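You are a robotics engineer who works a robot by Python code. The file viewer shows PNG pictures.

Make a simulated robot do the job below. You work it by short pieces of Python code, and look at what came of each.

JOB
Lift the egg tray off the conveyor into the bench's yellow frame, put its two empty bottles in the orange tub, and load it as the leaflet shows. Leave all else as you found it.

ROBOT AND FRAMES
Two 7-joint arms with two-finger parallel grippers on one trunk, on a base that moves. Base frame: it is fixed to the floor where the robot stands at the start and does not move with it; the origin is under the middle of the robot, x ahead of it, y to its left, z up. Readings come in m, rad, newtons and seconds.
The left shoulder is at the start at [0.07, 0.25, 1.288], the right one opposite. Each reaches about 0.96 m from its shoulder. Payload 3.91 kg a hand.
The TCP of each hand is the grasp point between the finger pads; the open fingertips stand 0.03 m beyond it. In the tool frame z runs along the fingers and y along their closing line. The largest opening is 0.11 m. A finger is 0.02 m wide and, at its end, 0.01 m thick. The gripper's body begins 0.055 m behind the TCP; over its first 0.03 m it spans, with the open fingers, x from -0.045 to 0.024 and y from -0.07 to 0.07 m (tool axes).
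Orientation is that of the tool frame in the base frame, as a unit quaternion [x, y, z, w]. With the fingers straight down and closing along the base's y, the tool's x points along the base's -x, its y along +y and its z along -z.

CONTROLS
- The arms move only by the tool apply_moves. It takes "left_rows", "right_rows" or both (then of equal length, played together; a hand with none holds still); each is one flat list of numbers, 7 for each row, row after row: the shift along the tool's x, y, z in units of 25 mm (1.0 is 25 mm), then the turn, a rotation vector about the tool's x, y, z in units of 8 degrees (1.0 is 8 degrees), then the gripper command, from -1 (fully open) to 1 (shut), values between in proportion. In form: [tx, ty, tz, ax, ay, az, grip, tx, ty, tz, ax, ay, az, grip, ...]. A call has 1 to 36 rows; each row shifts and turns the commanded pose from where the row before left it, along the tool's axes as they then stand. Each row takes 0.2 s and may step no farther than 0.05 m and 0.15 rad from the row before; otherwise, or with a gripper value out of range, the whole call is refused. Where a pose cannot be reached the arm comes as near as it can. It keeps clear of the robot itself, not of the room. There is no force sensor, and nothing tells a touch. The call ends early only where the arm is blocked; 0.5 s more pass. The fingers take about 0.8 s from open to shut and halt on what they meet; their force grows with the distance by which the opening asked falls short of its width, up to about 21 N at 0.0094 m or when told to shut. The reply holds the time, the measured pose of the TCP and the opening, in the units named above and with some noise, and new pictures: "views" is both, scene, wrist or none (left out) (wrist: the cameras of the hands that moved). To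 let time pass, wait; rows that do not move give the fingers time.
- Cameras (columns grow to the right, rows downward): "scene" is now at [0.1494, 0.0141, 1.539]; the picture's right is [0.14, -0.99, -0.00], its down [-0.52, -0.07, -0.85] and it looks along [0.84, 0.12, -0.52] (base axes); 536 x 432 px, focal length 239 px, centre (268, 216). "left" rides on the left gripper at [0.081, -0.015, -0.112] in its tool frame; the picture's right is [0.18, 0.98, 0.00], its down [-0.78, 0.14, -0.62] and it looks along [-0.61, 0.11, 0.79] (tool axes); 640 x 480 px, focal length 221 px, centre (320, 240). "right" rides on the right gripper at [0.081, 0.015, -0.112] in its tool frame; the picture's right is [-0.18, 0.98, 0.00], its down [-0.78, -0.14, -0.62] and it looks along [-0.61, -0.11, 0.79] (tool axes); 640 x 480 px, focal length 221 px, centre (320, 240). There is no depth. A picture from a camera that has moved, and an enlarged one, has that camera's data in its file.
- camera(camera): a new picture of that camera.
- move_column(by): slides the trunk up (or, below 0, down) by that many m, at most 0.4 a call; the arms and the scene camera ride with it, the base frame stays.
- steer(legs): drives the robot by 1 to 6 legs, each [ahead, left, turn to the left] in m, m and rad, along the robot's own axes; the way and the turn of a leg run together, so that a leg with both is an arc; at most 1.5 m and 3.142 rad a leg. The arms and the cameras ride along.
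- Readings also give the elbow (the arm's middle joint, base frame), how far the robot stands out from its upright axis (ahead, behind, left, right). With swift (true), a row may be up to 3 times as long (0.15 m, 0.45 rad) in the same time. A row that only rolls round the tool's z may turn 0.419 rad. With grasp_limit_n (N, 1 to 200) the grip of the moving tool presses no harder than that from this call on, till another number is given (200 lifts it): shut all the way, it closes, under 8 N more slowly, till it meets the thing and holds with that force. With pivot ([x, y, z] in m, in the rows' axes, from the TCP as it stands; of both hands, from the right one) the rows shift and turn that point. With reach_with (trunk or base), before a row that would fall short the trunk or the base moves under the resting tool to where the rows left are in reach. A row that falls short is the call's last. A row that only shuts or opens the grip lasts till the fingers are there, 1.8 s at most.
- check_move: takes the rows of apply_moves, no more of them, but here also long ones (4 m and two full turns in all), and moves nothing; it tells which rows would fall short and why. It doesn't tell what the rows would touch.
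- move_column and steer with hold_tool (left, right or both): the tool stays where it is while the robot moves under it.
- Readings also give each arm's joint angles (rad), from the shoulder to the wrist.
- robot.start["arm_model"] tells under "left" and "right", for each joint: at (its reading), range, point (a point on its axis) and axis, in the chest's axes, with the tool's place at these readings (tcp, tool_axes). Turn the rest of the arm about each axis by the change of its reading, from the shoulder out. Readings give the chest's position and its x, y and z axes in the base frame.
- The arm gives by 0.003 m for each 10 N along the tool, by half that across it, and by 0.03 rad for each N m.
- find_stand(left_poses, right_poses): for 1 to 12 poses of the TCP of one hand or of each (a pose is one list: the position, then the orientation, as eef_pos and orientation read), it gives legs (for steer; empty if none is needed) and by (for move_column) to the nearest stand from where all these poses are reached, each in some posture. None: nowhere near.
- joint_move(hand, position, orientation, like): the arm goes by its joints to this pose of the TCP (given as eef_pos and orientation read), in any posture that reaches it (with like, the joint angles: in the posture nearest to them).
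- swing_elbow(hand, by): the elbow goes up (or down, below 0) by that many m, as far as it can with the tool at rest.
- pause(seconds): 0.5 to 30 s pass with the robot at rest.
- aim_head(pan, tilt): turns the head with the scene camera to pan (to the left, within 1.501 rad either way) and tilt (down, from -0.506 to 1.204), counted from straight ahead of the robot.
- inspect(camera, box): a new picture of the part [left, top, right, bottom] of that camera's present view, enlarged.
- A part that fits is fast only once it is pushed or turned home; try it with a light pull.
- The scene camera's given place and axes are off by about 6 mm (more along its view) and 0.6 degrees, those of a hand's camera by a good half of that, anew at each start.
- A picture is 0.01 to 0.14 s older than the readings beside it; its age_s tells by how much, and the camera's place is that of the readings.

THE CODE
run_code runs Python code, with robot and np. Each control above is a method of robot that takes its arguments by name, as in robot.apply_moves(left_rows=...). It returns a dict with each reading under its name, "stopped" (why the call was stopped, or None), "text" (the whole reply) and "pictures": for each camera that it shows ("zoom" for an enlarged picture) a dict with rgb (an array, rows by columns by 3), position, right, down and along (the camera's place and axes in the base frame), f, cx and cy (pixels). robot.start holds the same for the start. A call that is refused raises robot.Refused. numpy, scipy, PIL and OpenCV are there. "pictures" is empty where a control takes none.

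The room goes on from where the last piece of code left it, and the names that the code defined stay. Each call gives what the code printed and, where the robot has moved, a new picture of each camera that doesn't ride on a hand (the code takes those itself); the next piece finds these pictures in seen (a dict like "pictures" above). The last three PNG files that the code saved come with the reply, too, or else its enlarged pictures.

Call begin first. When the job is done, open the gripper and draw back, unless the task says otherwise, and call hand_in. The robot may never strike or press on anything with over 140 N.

Request:
begin()

```text
The code runs in /workdir/runs/start0.
t: 0.0
left_eef_pos: [0.5272, 0.305, 1.0008]
left_orientation: [0.0, 1.0, 0.0, -0.001]
left_opening: 0.11
left_joint angles: [0.934, 0.974, -1.025, 1.948, 1.25, -1.689, 0.857]
left_elbow: [0.2682, 0.5712, 1.1551]
right_eef_pos: [0.4648, -0.1878, 1.0456]
right_orientation: [0.0, 1.0, 0.0, -0.001]
right_opening: 0.11
right_joint angles: [1.196, 0.829, -1.285, 2.161, -1.78, 1.71, -1.862]
right_elbow: [0.3351, -0.5339, 1.1874]
trunk travel left (down, up): [-0.723, 0.217]
robot x, y, heading: [-0.0026, 0.0042, 0.002]
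stands out: [0.582, 0.29, 0.656, 0.608]
chest position: [0.0052, -0.0008, 1.2869]
chest axes: [[1.0, 0.0, -0.0035], [0.0, 1.0, -0.0003], [0.0035, 0.0003, 1.0]]
head pan, tilt: [0.143, 0.545]
at 0 s; pictures: scene
```

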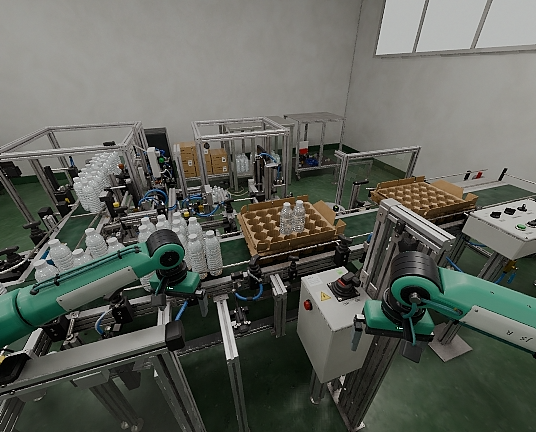

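```python
from PIL import Image
import os, json
def save(p,name,scale=1):
    im=Image.fromarray(p['rgb'])
    if scale!=1: im=im.resize((int(im.width*scale),int(im.height*scale)),Image.LANCZOS)
    im.save(name)
print(robot.start.keys())
print(robot.start['arm_model'])
r=robot.inspect(camera='scene',box=[200,160,380,300]); save(r['pictures']['zoom'],'z0.png')
r=robot.aim_head(pan=1.3,tilt=0.5); save(r['pictures']['scene'],'a1.png',2)
r=robot.aim_head(pan=-1.3,tilt=0.5); save(r['pictures']['scene'],'a2.png',2)
print(r['text'])
```

```text
dict_keys(['stopped', 'text', 't', 'left_eef_pos', 'left_orientation', 'left_opening', 'left_joint angles', 'left_elbow', 'right_eef_pos', 'right_orientation', 'right_opening', 'right_joint angles', 'right_elbow', 'trunk travel left (down, up)', 'robot x, y, heading', 'stands out', 'chest position', 'chest axes', 'head pan, tilt', 'pictures', 'arm_model'])
{'left': {'at': [0.9341, 0.97477, -1.02433, 1.94814, 1.25053, -1.69018, 0.85765], 'range': [[-1.15192, 2.96706], [-0.40143, 2.56563], [-2.56563, 2.56563], [0.03491, 2.51327], [-2.86234, 2.86234], [-2.00713, 2.00713], [-3.00197, 3.00197]], 'point': [[0.0655, 0.174, 0.0006], [0.0655, 0.2496, 0.0006], [0.1198, 0.3489, -0.0392], [0.2641, 0.571, -0.1321], [0.3558, 0.494, -0.1238], [0.5191, 0.3051, -0.0929], [0.5194, 0.3051, -0.1479]], 'axis': [[0.0, -1.0, -0.0003], [0.5917, -0.0003, 0.8061], [-0.4526, -0.8277, 0.3319], [-0.1588, -0.2914, -0.9433], [-0.649, 0.7508, -0.1227], [-0.7562, -0.6544, -0.0043], [-0.0056, -0.0001, 1.0]], 'slides': [False, False, False, False, False, False, False], 'tcp': [0.5201, 0.3051, -0.2829], 'tool_axes': [[-1.0, -0.0002, -0.0056], [-0.0002, 1.0, 0.0001], [0.0056, 0.0001, -1.0]]}, 'right': {'at': [1.1952, 0.82973, -1.28404, 2.16019, -1.78041, 1.71112, -1.86244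], 'range': [[-1.15192, 2.96706], [-0.40143, 2.56563], [-2.56563, 2.56563], [0.03491, 2.51327], [-2.86234, 2.86234], [-2.00713, 2.00713], [-3.00197, 3.00197]], 'point': [[0.0655, -0.1748, 0.0005], [0.0655, -0.2504, 0.0005], [0.141, -0.3389, -0.029], [0.3323, -0.5325, -0.0977], [0.3848, -0.4253, -0.0849], [0.4563, -0.1867, -0.0492], [0.4566, -0.1867, -0.1042]], 'axis': [[0.0, -1.0, -0.0003], [-0.3635, 0.0003, -0.9316], [0.6289, -0.7376, -0.2457], [0.1543, -0.1913, 0.9693], [0.2839, 0.9483, 0.1419], [-0.9578, 0.2875, -0.0054], [0.0058, 0.0004, -1.0]], 'slides': [False, False, False, False, False, False, False], 'tcp': [0.4573, -0.1866, -0.2392], 'tool_axes': [[-1.0, 0.0, -0.0058], [0.0, 1.0, 0.0004], [0.0058, 0.0004, -1.0]]}}
t: 4.5
left_eef_pos: [0.5273, 0.3052, 1.0008]
left_orientation: [0.0, 1.0, 0.0, -0.001]
left_opening: 0.11
left_joint angles: [0.934, 0.974, -1.025, 1.948, 1.251, -1.691, 0.857]
left_elbow: [0.2682, 0.5712, 1.1551]
right_eef_pos: [0.4649, -0.1877, 1.0458]
right_orientation: [0.0, 1.0, 0.0, -0.001]
right_opening: 0.11
right_joint angles: [1.196, 0.829, -1.285, 2.159, -1.778, 1.712, -1.862]
right_elbow: [0.3339, -0.5315, 1.1877]
trunk travel left (down, up): [-0.723, 0.217]
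robot x, y, heading: [-0.0026, 0.0042, 0.002]
stands out: [0.583, 0.29, 0.656, 0.608]
chest position: [0.0052, -0.0008, 1.2869]
chest axes: [[1.0, 0.0, -0.0035], [0.0, 1.0, -0.0003], [0.0035, 0.0003, 1.0]]
head pan, tilt: [-1.3, 0.501]
at 4 s; pictures: scene, z0.png, a1.png, a2.png
```

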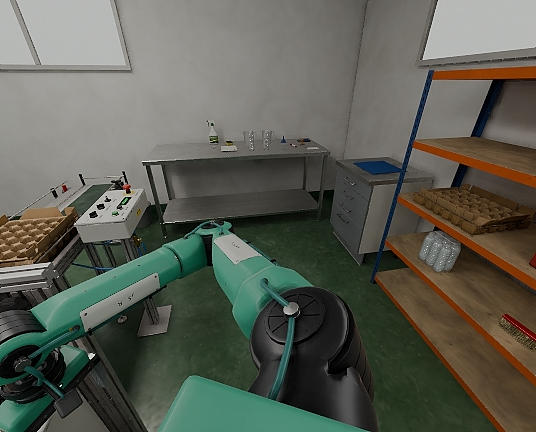

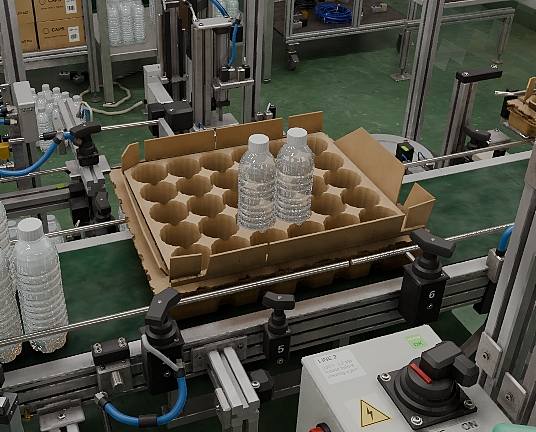

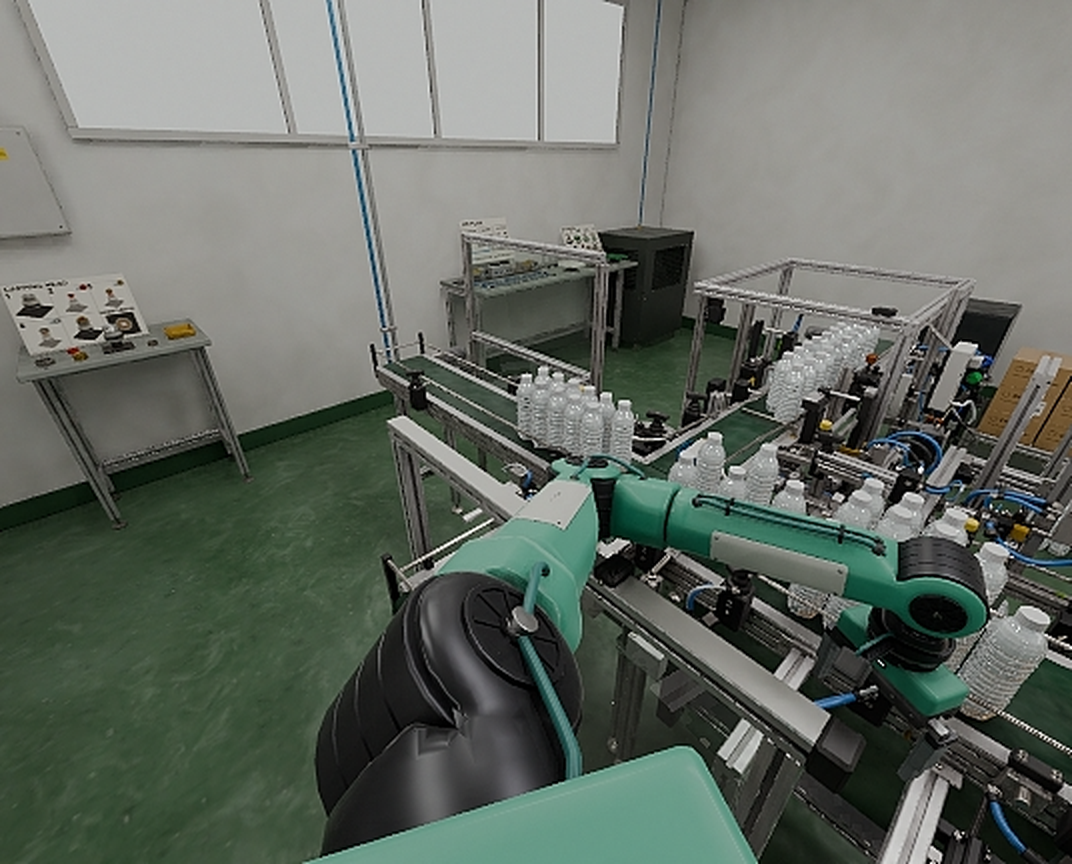

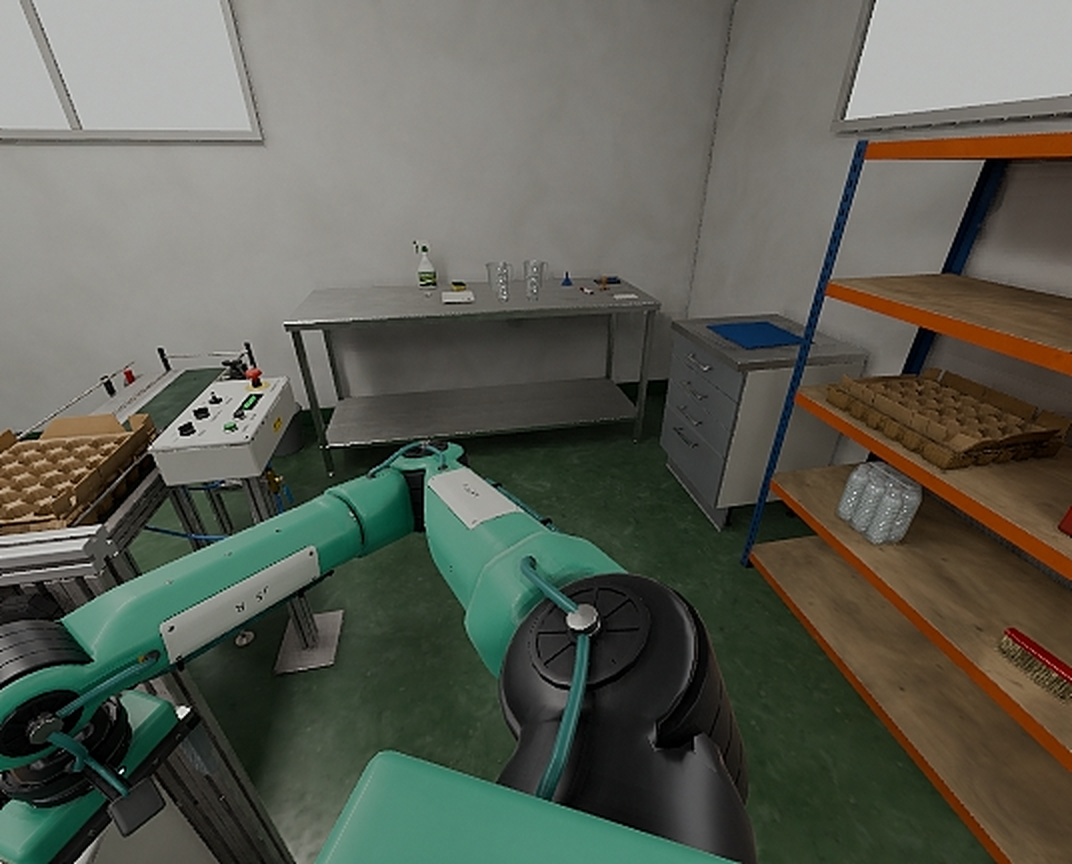

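```python
r=robot.aim_head(pan=-1.5,tilt=0.35); save(r['pictures']['scene'],'a2.png',2)
r=robot.aim_head(pan=1.5,tilt=0.35); save(r['pictures']['scene'],'a1.png',2)
r=robot.aim_head(pan=0,tilt=0.9); save(r['pictures']['scene'],'a3.png',2)
```

```text
at 11 s; pictures: scene, a2.png, a1.png, a3.png
```

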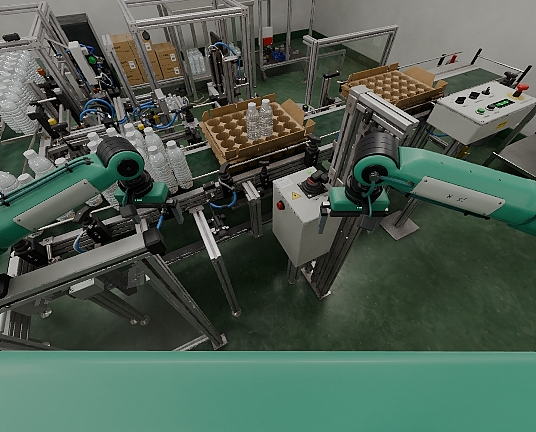

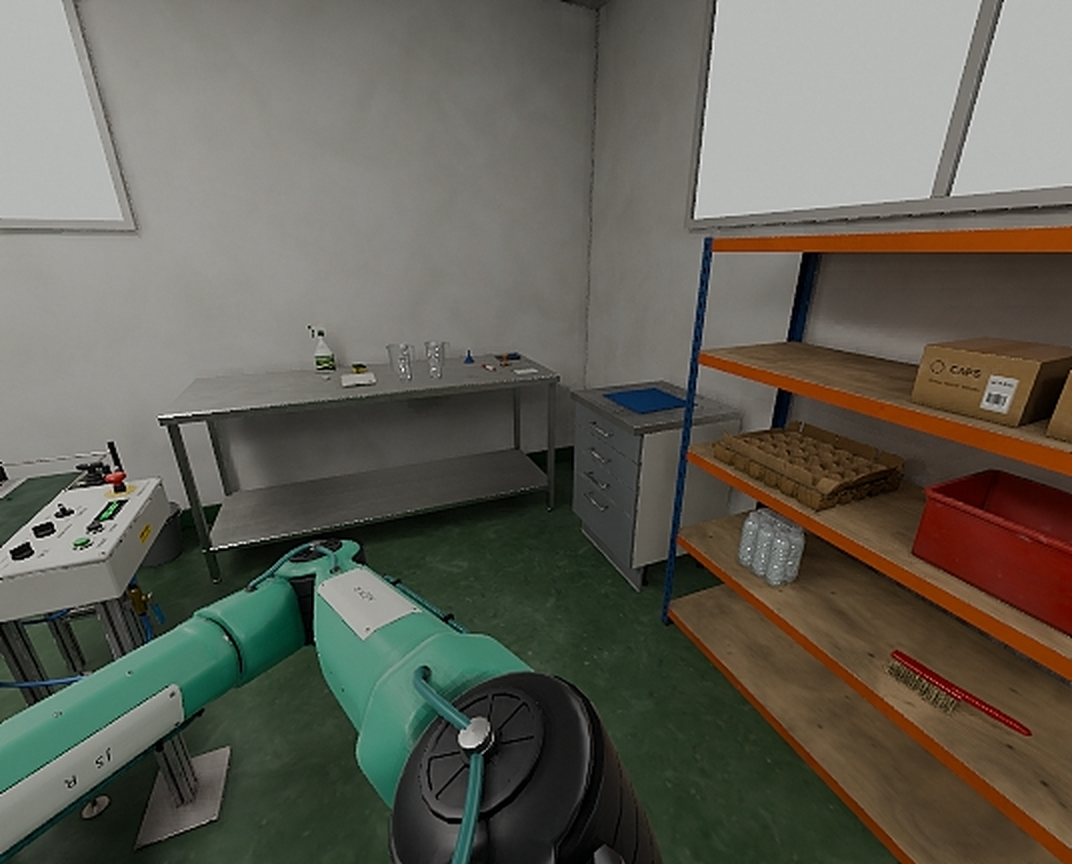

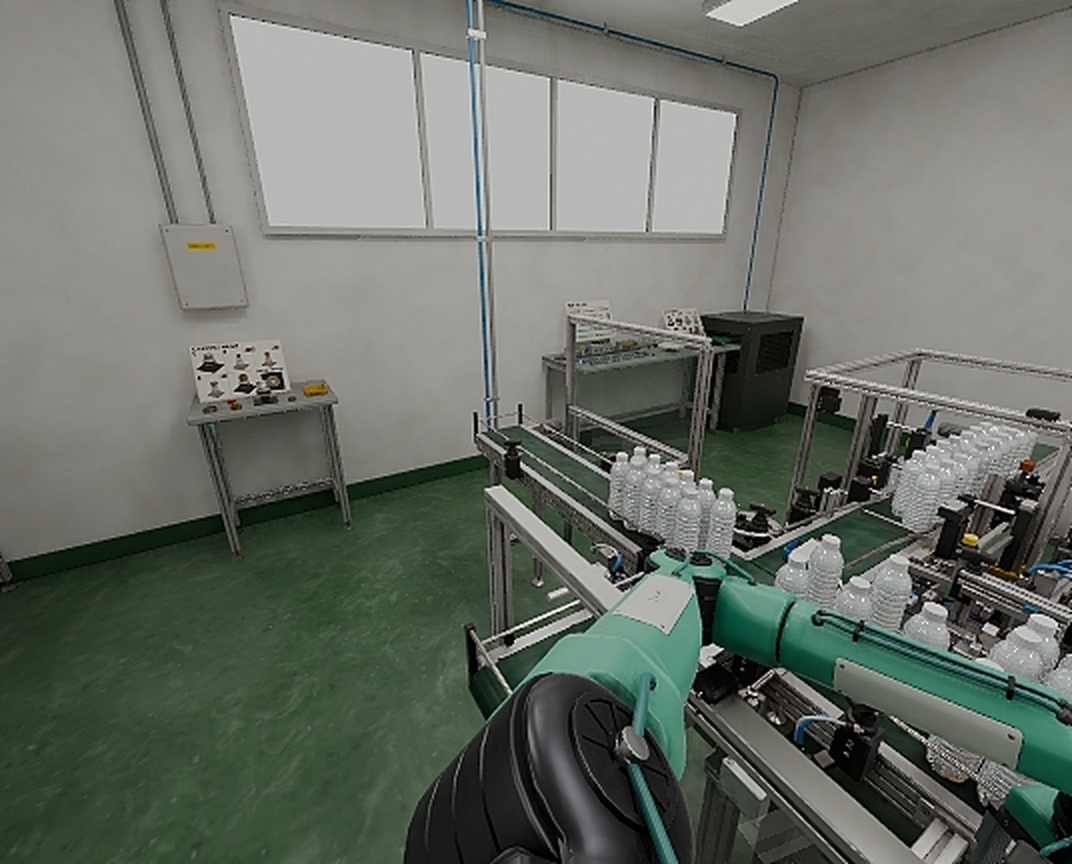

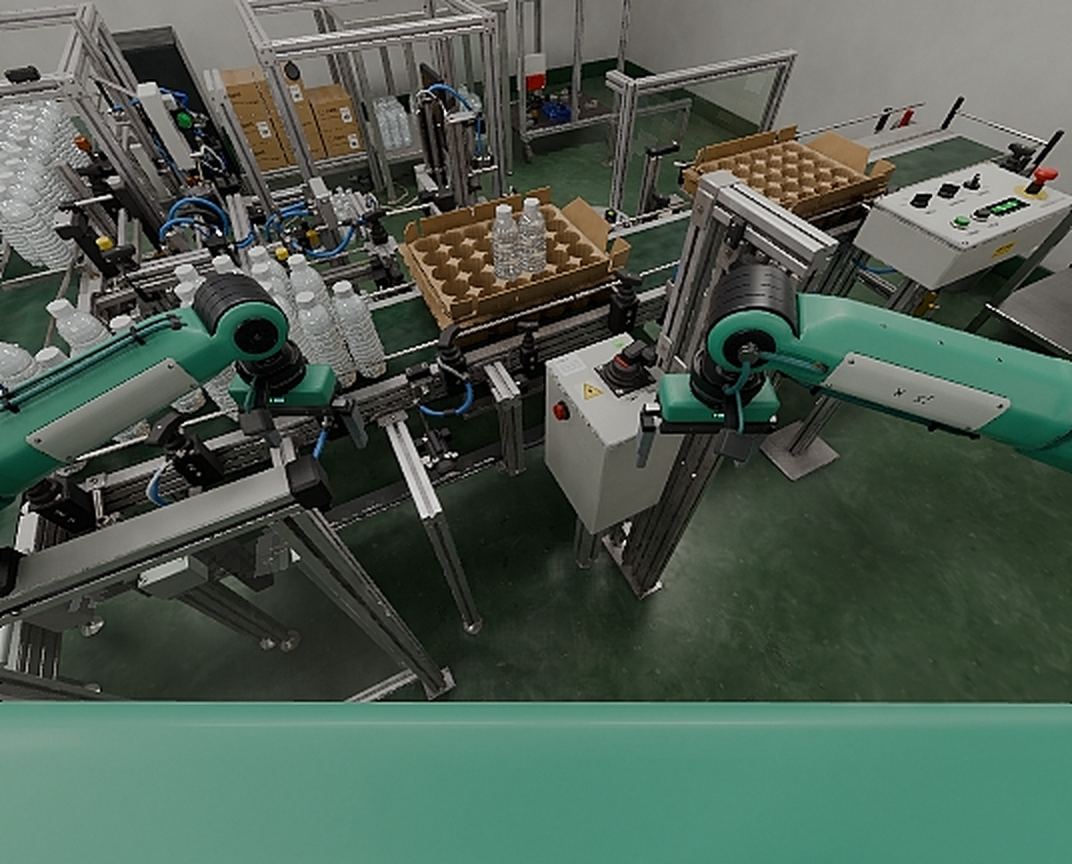

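```python
from scipy.spatial.transform import Rotation as R
def ray(p,u,v):
    d=np.array(p['along'])+np.array(p['right'])*(u-p['cx'])/p['f']+np.array(p['down'])*(v-p['cy'])/p['f']
    return np.array(p['position']),d/np.linalg.norm(d)
def onz(p,u,v,z):
    o,d=ray(p,u,v); return o+d*(z-o[2])/d[2]
def proj(p,X):
    X=np.array(X,float)-np.array(p['position'])
    z=X@np.array(p['along'])
    return np.stack([p['cx']+p['f']*(X@np.array(p['right']))/z,p['cy']+p['f']*(X@np.array(p['down']))/z],-1)
def tri(obs):
    A=np.zeros((3,3));b=np.zeros(3);rs=[]
    for p,u,v in obs:
        o,d=ray(p,u,v);M=np.eye(3)-np.outer(d,d);A+=M;b+=M@o;rs.append((o,M))
    X=np.linalg.solve(A,b)
    return X,[round(float(np.linalg.norm(M@(X-o))),4) for o,M in rs]
np.set_printoptions(precision=4,suppress=True,linewidth=160)
p3=r['pictures']['scene']
for n,(u,v) in dict(post=(640,590),leg=(472,628),guardfoot=(440,685),panelfoot=(800,450),boxleg=(585,565)).items(): print(n,onz(p3,u/2,v/2,0))
r=robot.aim_head(pan=-1.5,tilt=0.35); p2=r['pictures']['scene']
for n,(u,v) in dict(shelf=(667,620),shelf2=(880,860),cab=(640,588),table=(215,580)).items(): print(n,onz(p2,u/2,v/2,0.0 if n!='shelf2' else 0.1))
r=robot.aim_head(pan=1.5,tilt=0.8); save(r['pictures']['scene'],'a1.png',2)
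r=robot.aim_head(pan=-1.5,tilt=0.8); save(r['pictures']['scene'],'a2.png',2)
```

```text
post [ 0.6799 -0.3314 -0.    ]
leg [0.5633 0.1944 0.    ]
guardfoot [0.4079 0.2722 0.    ]
panelfoot [ 1.2316 -1.03    0.    ]
boxleg [ 0.7631 -0.1614  0.    ]
shelf [-0.4139 -1.8919  0.    ]
shelf2 [-0.7717 -0.9367  0.1   ]
cab [-0.3202 -2.1102  0.    ]
table [ 1.8417 -2.0069  0.    ]
at 19 s; pictures: scene, a1.png, a2.png
```

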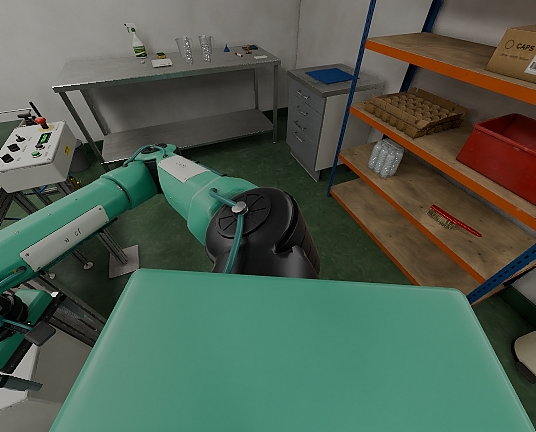

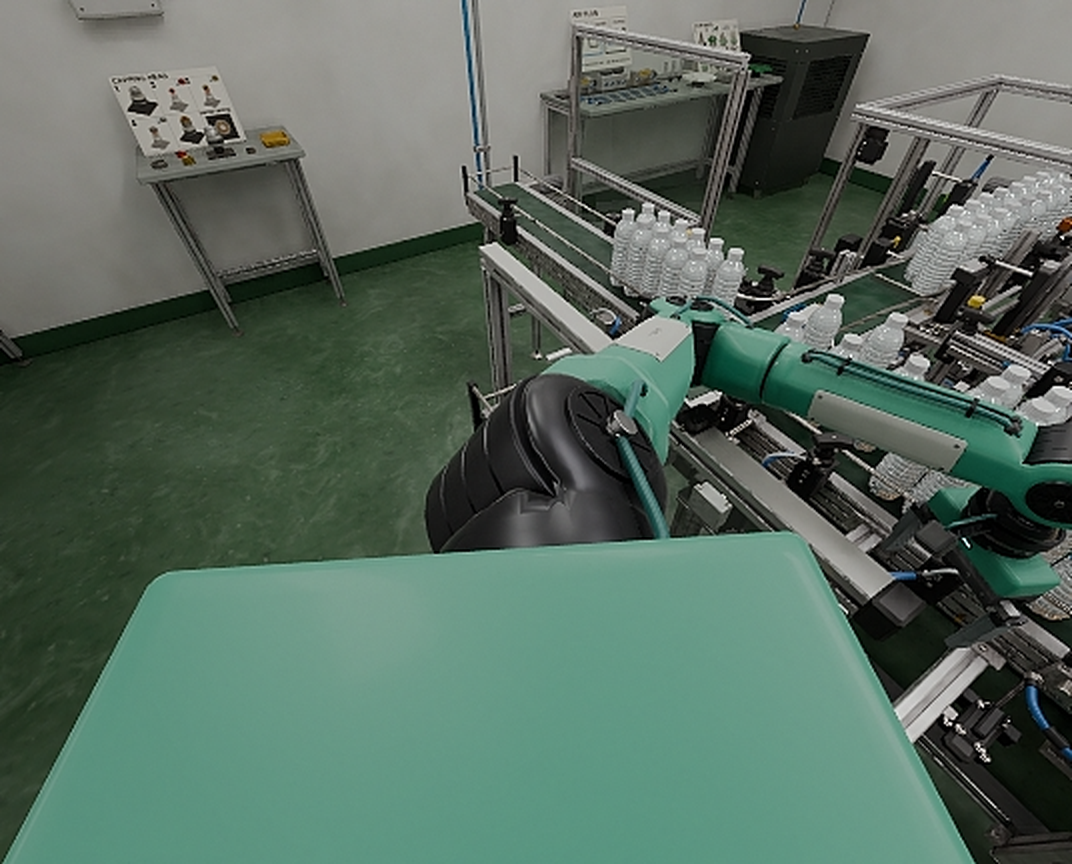

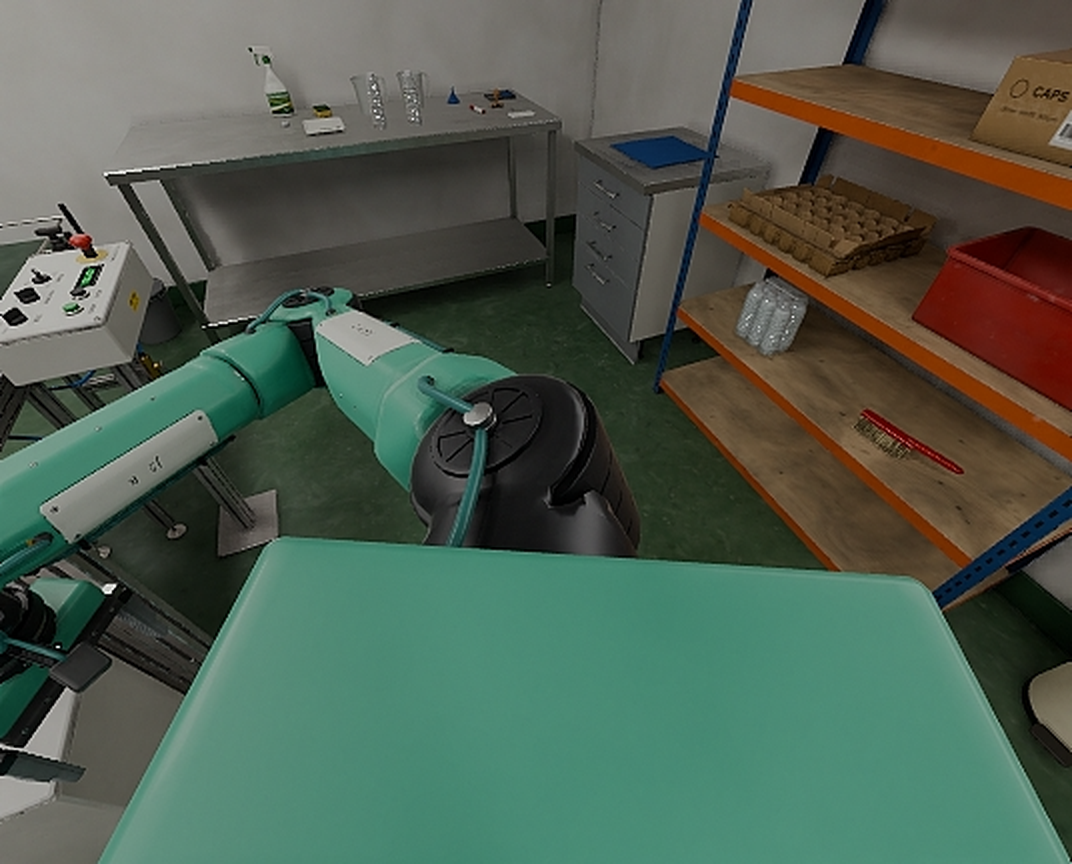

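```python
r=robot.move_column(by=0.2)
r=robot.aim_head(pan=0,tilt=0.75); P0=r['pictures']['scene']; save(P0,'a0.png',2)
Z0=robot.inspect(camera='scene',box=[180,110,340,240])['pictures']['zoom']; save(Z0,'z0.png',2)
r=robot.steer(legs=[[-0.15,0.05,0],[0,0,1.2]])
print(r['text'])
r=robot.aim_head(pan=1.3,tilt=0.45); P1=r['pictures']['scene']; save(P1,'a1.png',2)
```

```text
t: 27.9
left_eef_pos: [-0.2481, 0.6527, 1.2005]
left_orientation: [-0.567, 0.823, -0.002, 0.0]
left_opening: 0.11
left_joint angles: [0.932, 0.976, -1.023, 1.95, 1.251, -1.689, 0.859]
left_elbow: [-0.5879, 0.5053, 1.3541]
right_eef_pos: [0.1877, 0.4189, 1.2453]
right_orientation: [-0.568, 0.823, -0.002, 0.0]
right_opening: 0.11
right_joint angles: [1.196, 0.829, -1.286, 2.159, -1.78, 1.712, -1.862]
right_elbow: [0.4659, 0.175, 1.389]
trunk travel left (down, up): [-0.923, 0.017]
robot x, y, heading: [-0.1522, 0.0547, 1.208]
stands out: [0.583, 0.29, 0.657, 0.607]
chest position: [-0.1482, 0.0577, 1.488]
chest axes: [[0.3557, 0.9346, -0.0034], [-0.9346, 0.3557, -0.0009], [0.0003, 0.0036, 1.0]]
head pan, tilt: [-0.002, 0.749]
at 30 s; pictures: scene, a0.png, z0.png, a1.png
```

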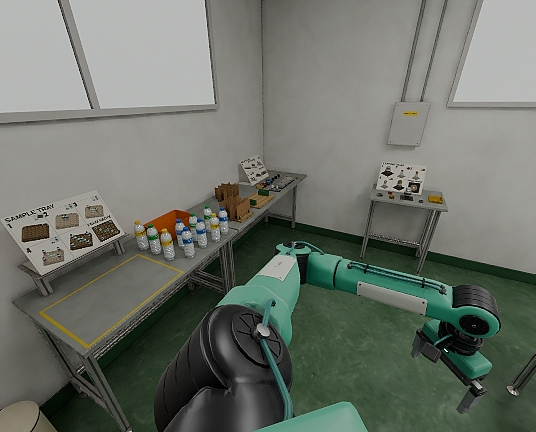

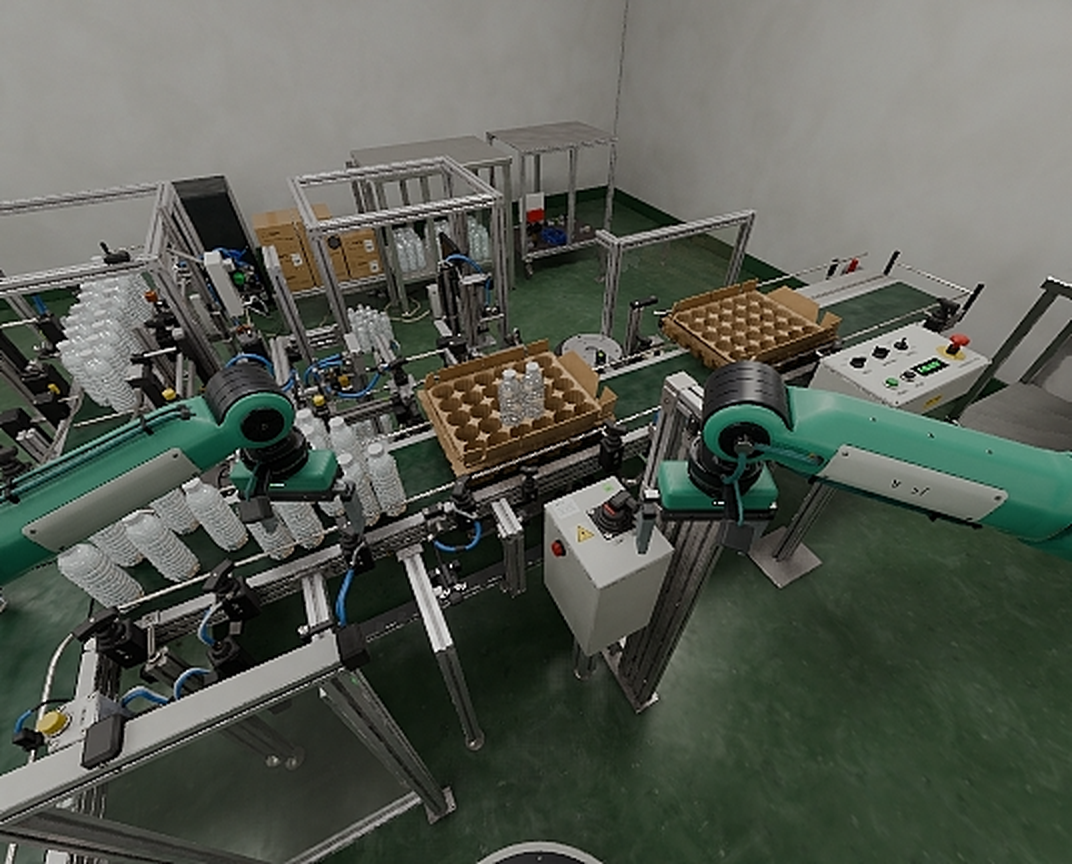

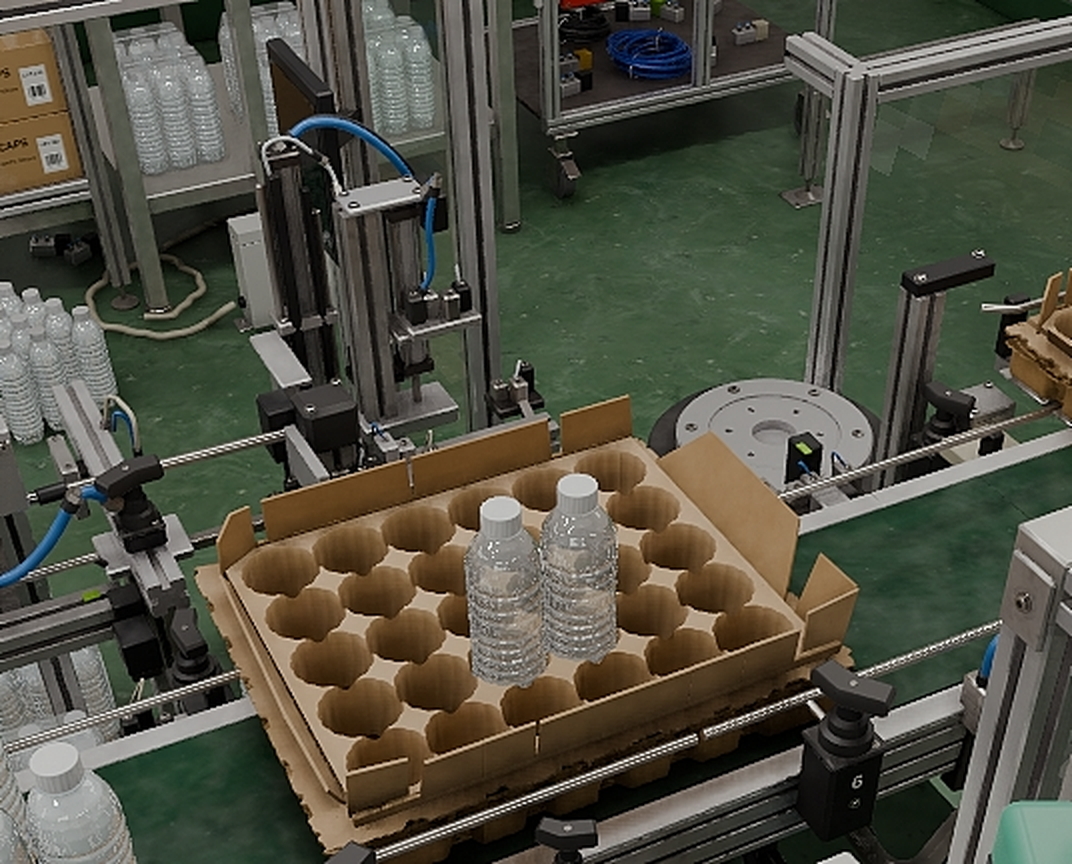

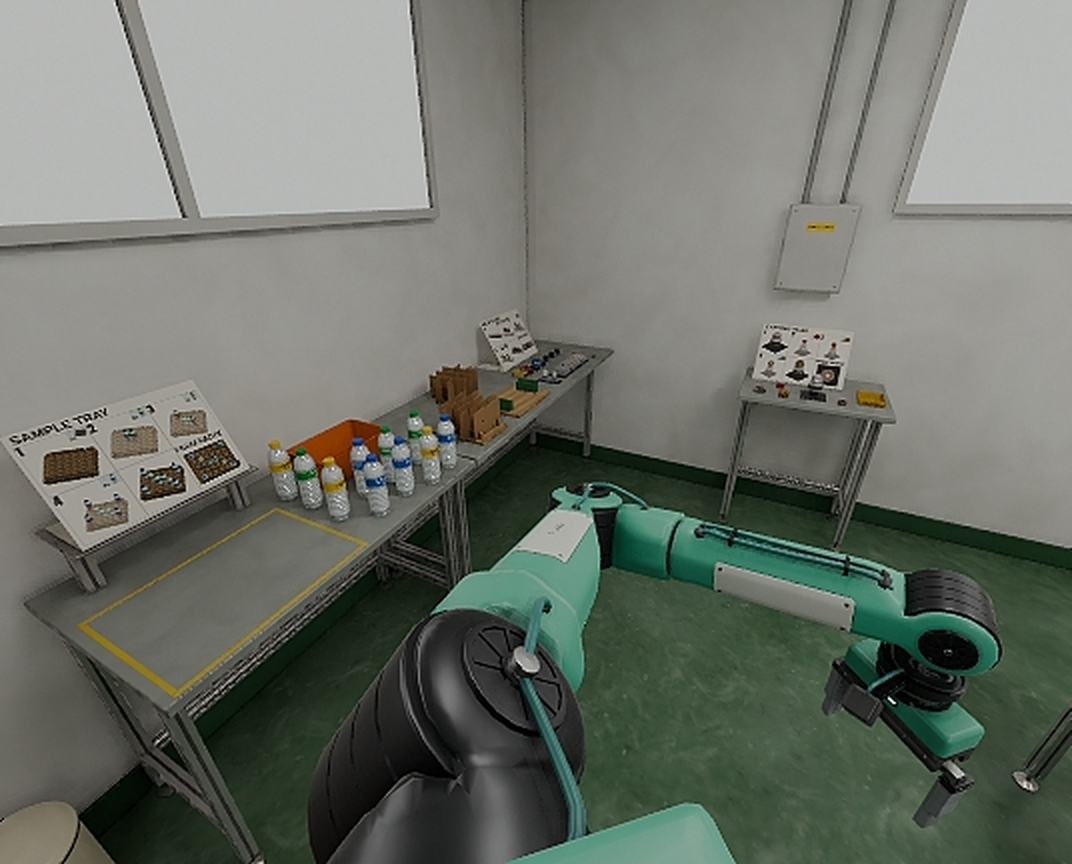

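```python
r=robot.steer(legs=[[0,0,1.2]])
r=robot.aim_head(pan=0.6,tilt=0.55); P2=r['pictures']['scene']; save(P2,'a1.png',2)
print(r['text'])
for n,(u,v) in dict(leg=(257,862)).items(): print(n,onz(P1,u/2,v/2,0))
for n,(u,v) in dict(c1=(175,698),c2=(80,627),c3=(277,509),c4=(367,545),t1=(170,715),t2=(25,602)).items(): print(n,onz(P1,u/2,v/2,0.8))
```

```text
t: 34.5
left_eef_pos: [-0.7457, 0.1828, 1.2003]
left_orientation: [0.932, -0.362, 0.002, -0.001]
left_opening: 0.11
left_joint angles: [0.932, 0.974, -1.023, 1.95, 1.251, -1.691, 0.859]
left_elbow: [-0.7306, -0.1895, 1.3556]
right_eef_pos: [-0.3676, 0.5033, 1.245]
right_orientation: [0.932, -0.362, 0.001, 0.0]
right_opening: 0.11
right_joint angles: [1.196, 0.829, -1.286, 2.161, -1.78, 1.71, -1.862]
right_elbow: [-0.0362, 0.6703, 1.3894]
trunk travel left (down, up): [-0.923, 0.017]
robot x, y, heading: [-0.1487, 0.046, 2.4]
stands out: [0.583, 0.29, 0.656, 0.608]
chest position: [-0.1531, 0.0541, 1.4887]
chest axes: [[-0.737, 0.6759, -0.0035], [-0.6759, -0.737, -0.0004], [-0.0028, 0.0021, 1.0]]
head pan, tilt: [0.599, 0.552]
leg [-1.2722 -0.0827  0.    ]
c1 [-1.2016 -0.0644  0.8   ]
c2 [-1.5696 -0.2462  0.8   ]
c3 [-1.83    0.2478  0.8   ]
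c4 [-1.4568  0.4321  0.8   ]
t1 [-1.1626 -0.0743  0.8   ]
t2 [-1.7643 -0.3716  0.8   ]
at 34 s; pictures: scene, a1.png
```

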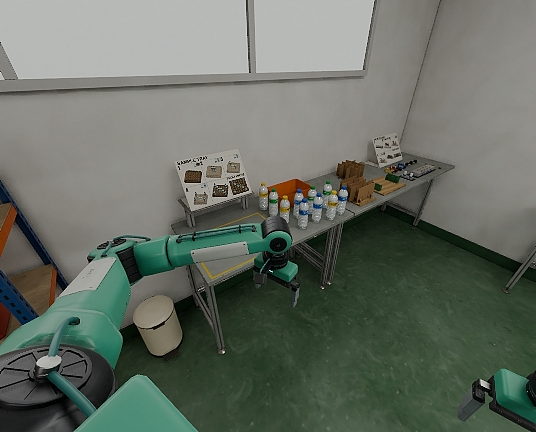

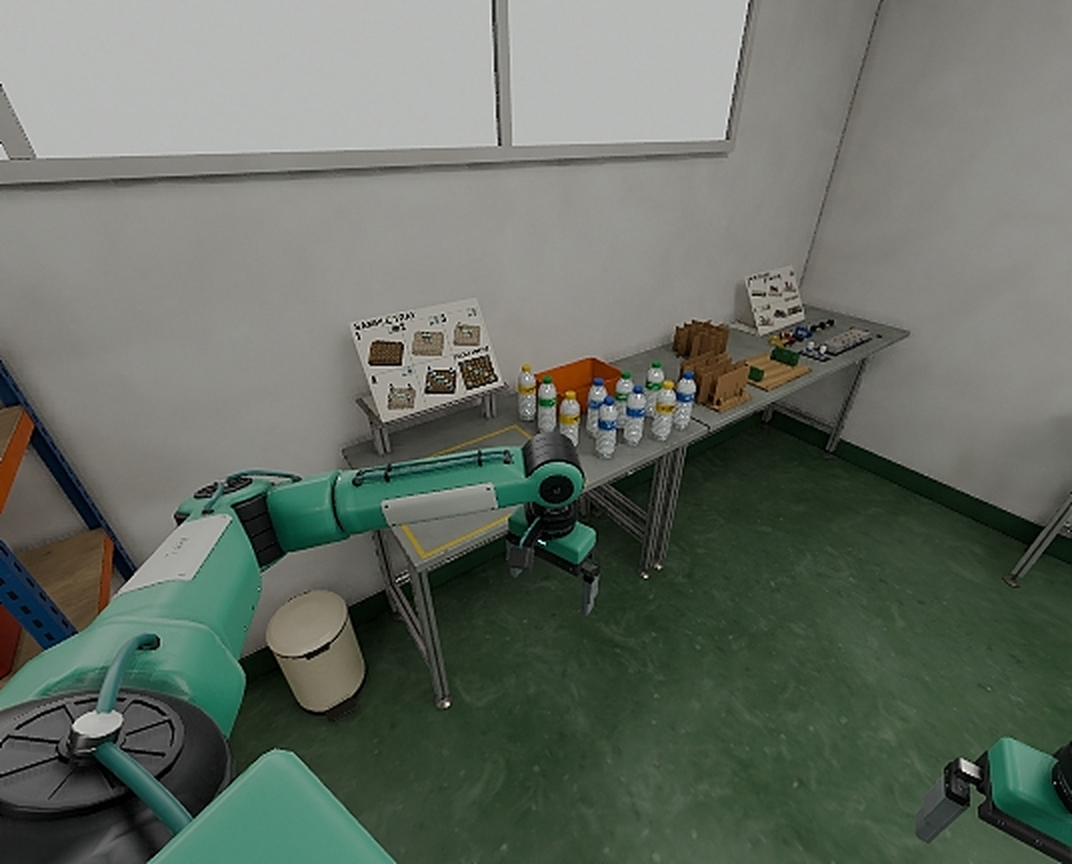

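```python
z=robot.inspect(camera='scene',box=[170,142,260,215])['pictures']['zoom']; save(z,'z0.png',2)
z=robot.inspect(camera='scene',box=[250,165,360,240])['pictures']['zoom']; save(z,'z1.png',2)
print(onz(P2,443/2,705/2,0),onz(P2,645/2,575/2,0))
print(tri([(P1,175/2,698/2),(P2,424/2,560/2)]))
print(tri([(P1,277/2,509/2),(P2,517/2,426/2)]))
print(tri([(P1,25/2,602/2),(P2,341/2,450/2)]))
```

```text
[-1.2685 -0.0972  0.    ] [-1.74   0.822 -0.   ]
(array([-1.1842, -0.0599,  0.8174]), [0.0007, 0.0007])
(array([-1.8172,  0.2482,  0.8109]), [0.0032, 0.0032])
(array([-2.0097, -0.4574,  0.6487]), [0.0021, 0.0021])
at 34 s; pictures: z0.png, z1.png
```

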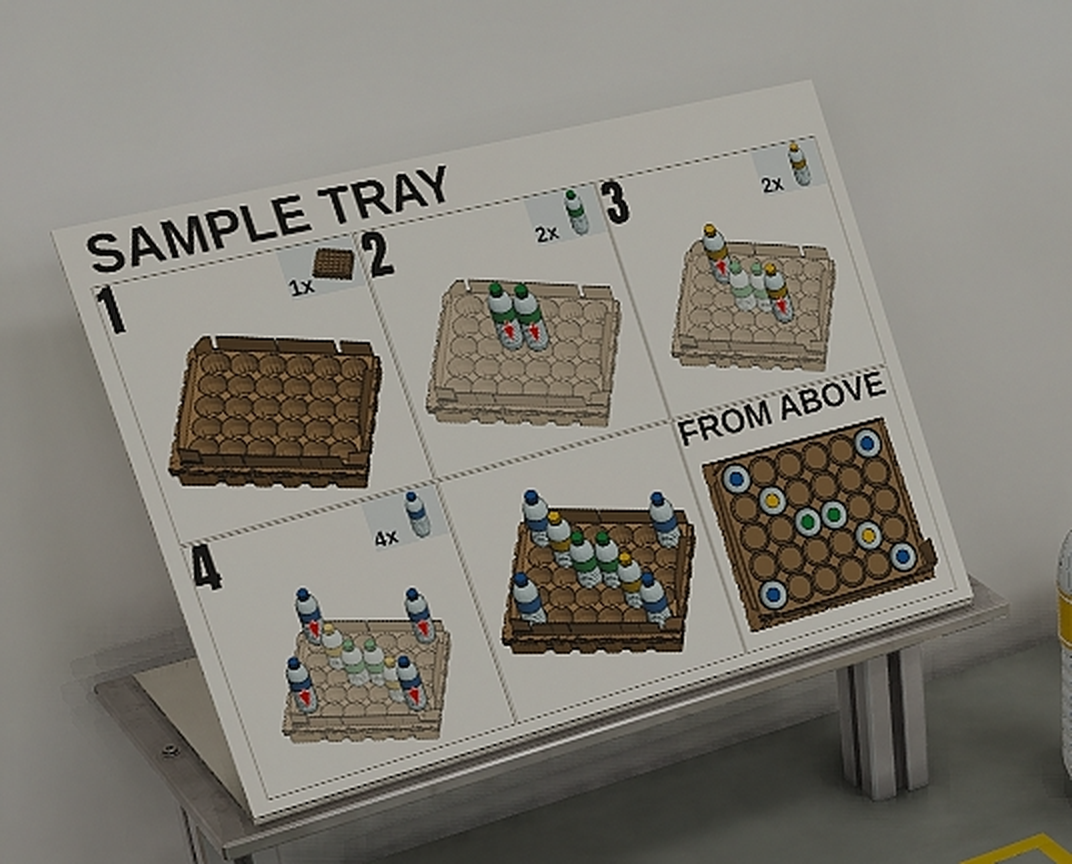

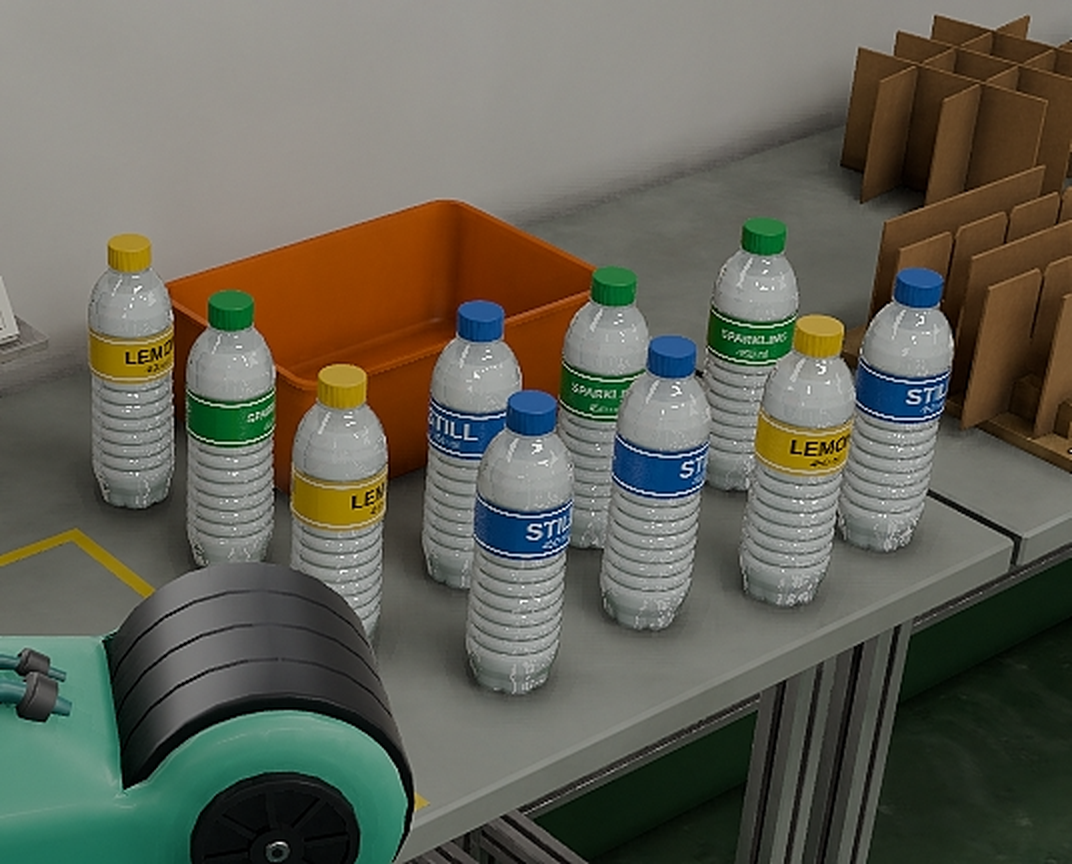

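```python
S={}
def upd(r):
    for k,v in r.items():
        if k not in('pictures',): S[k]=v
    if r.get('stopped'): print('STOPPED:',r['stopped'])
    return r
upd(r)
def wrap(a): return (a+np.pi)%(2*np.pi)-np.pi
def Rz(a): return R.from_euler('z',a).as_matrix()
def base(): return np.array(S['robot x, y, heading'],float)
def drive_to(x,y,h=None,turn_first=True,**kw):
    b=base(); legs=[]
    dh=0 if h is None else wrap(h-b[2])
    hh=b[2]+dh if turn_first else b[2]
    d=Rz(-hh)[:2,:2]@(np.array([x,y])-b[:2])
    if turn_first and abs(dh)>0.004: legs.append([0,0,float(dh)])
    if np.linalg.norm(d)>0.003: legs.append([float(d[0]),float(d[1]),0])
    if not turn_first and abs(dh)>0.004: legs.append([0,0,float(dh)])
    r=upd(robot.steer(legs=legs,**kw)); print('base',base()); return r
def head(pan,tilt): return upd(robot.aim_head(pan=pan,tilt=tilt))['pictures']['scene']
def cam(c): 
    r=robot.camera(camera=c); return r['pictures'][c]
def zoom(c,box): return robot.inspect(camera=c,box=[int(round(x)) for x in box])['pictures']['zoom']
A=0.475; HB=A+np.pi
r=drive_to(-0.80,0.50,wrap(HB))
P3=head(0,0.7); save(P3,'a1.png',2)
print(S['text'])
```

```text
base [-0.7993  0.5183 -2.677 ]
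t: 43.7
left_eef_pos: [-1.1344, 0.0067, 1.2005]
left_orientation: [0.973, 0.229, 0.0, -0.001]
left_opening: 0.11
left_joint angles: [0.932, 0.974, -1.023, 1.95, 1.251, -1.691, 0.859]
left_elbow: [-0.7844, -0.111, 1.3544]
right_eef_pos: [-1.2994, 0.4741, 1.2452]
right_orientation: [0.973, 0.23, 0.001, 0.0]
right_opening: 0.11
right_joint angles: [1.196, 0.829, -1.286, 2.161, -1.78, 1.71, -1.862]
right_elbow: [-1.3399, 0.8407, 1.3894]
trunk travel left (down, up): [-0.923, 0.017]
robot x, y, heading: [-0.7993, 0.5182, -2.677]
stands out: [0.583, 0.29, 0.656, 0.608]
chest position: [-0.8045, 0.5133, 1.4883]
chest axes: [[-0.8945, -0.4471, -0.0035], [0.4471, -0.8945, -0.0003], [-0.003, -0.0019, 1.0]]
head pan, tilt: [0.002, 0.702]
at 44 s; pictures: scene, a1.png
```

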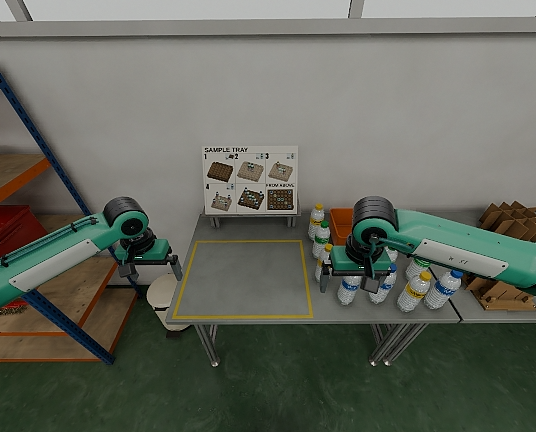

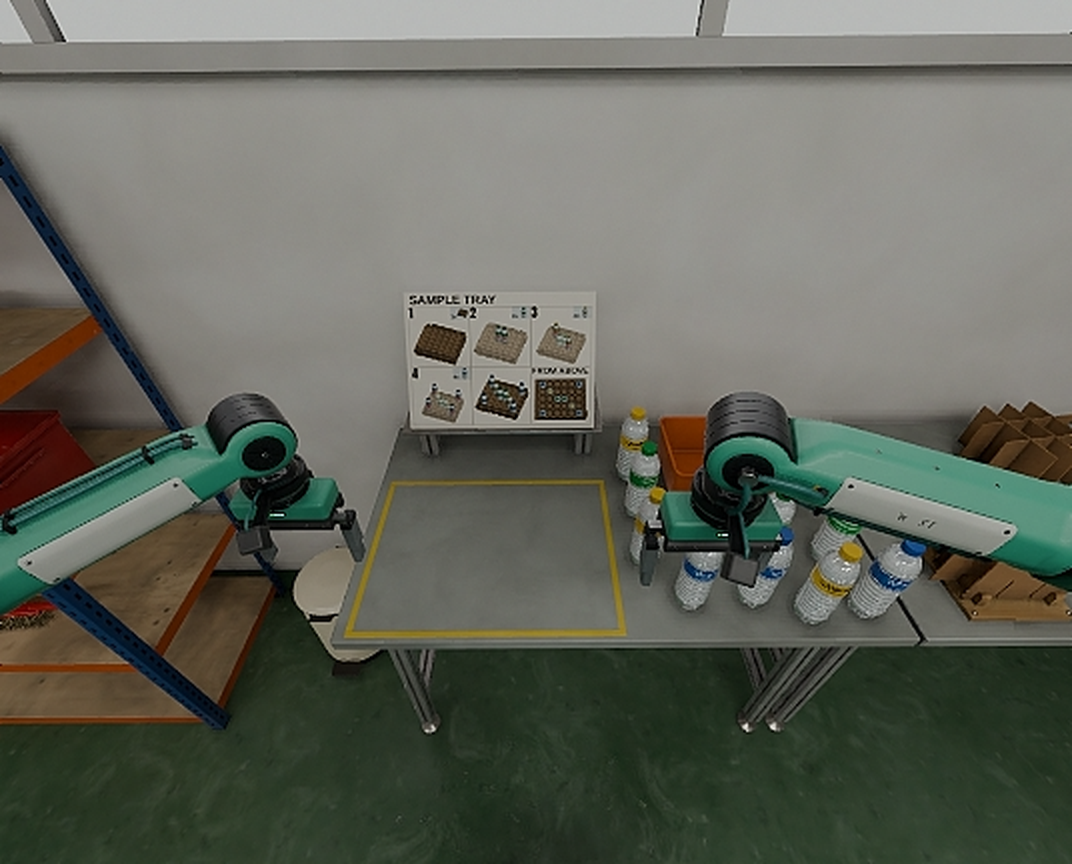

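```python
z=zoom('scene',[198,140,304,222]); save(z,'z0.png',2)
z=zoom('scene',[260,182,302,216]); save(z,'z1.png',2)
for n,a,b in [('c1',(175,698),(344,638)),('c2',(80,627),(389,481)),('c3',(277,509),(605,480)),('c4',(367,545),(626,635))]:
    print(n,tri([(P1,a[0]/2,a[1]/2),(P3,b[0]/2,b[1]/2)]))
ZF=zoom('scene',[160,215,330,335]); save(ZF,'z2.png',2)
print({k:v for k,v in ZF.items() if k!='rgb'},ZF['rgb'].shape)
```

```text
c1 (array([-1.1513, -0.0568,  0.8528]), [0.0056, 0.0056])
c2 (array([-1.4937, -0.23  ,  0.8641]), [0.0121, 0.0121])
c3 (array([-1.7525,  0.2374,  0.8511]), [0.0079, 0.0079])
c4 (array([-1.3933,  0.4122,  0.8516]), [0.0063, 0.0063])
{'position': array([-0.9295,  0.4509,  1.7246]), 'right': array([-0.4482,  0.894 ,  0.0003]), 'down': array([ 0.5788,  0.2905, -0.762 ]), 'along': array([-0.6813, -0.3413, -0.6476]), 'f': 752.9, 'cx': 340.5, 'cy': 30.0, 'age_s': 0.042} (432, 536, 3)
at 44 s; pictures: z0.png, z1.png, z2.png
```

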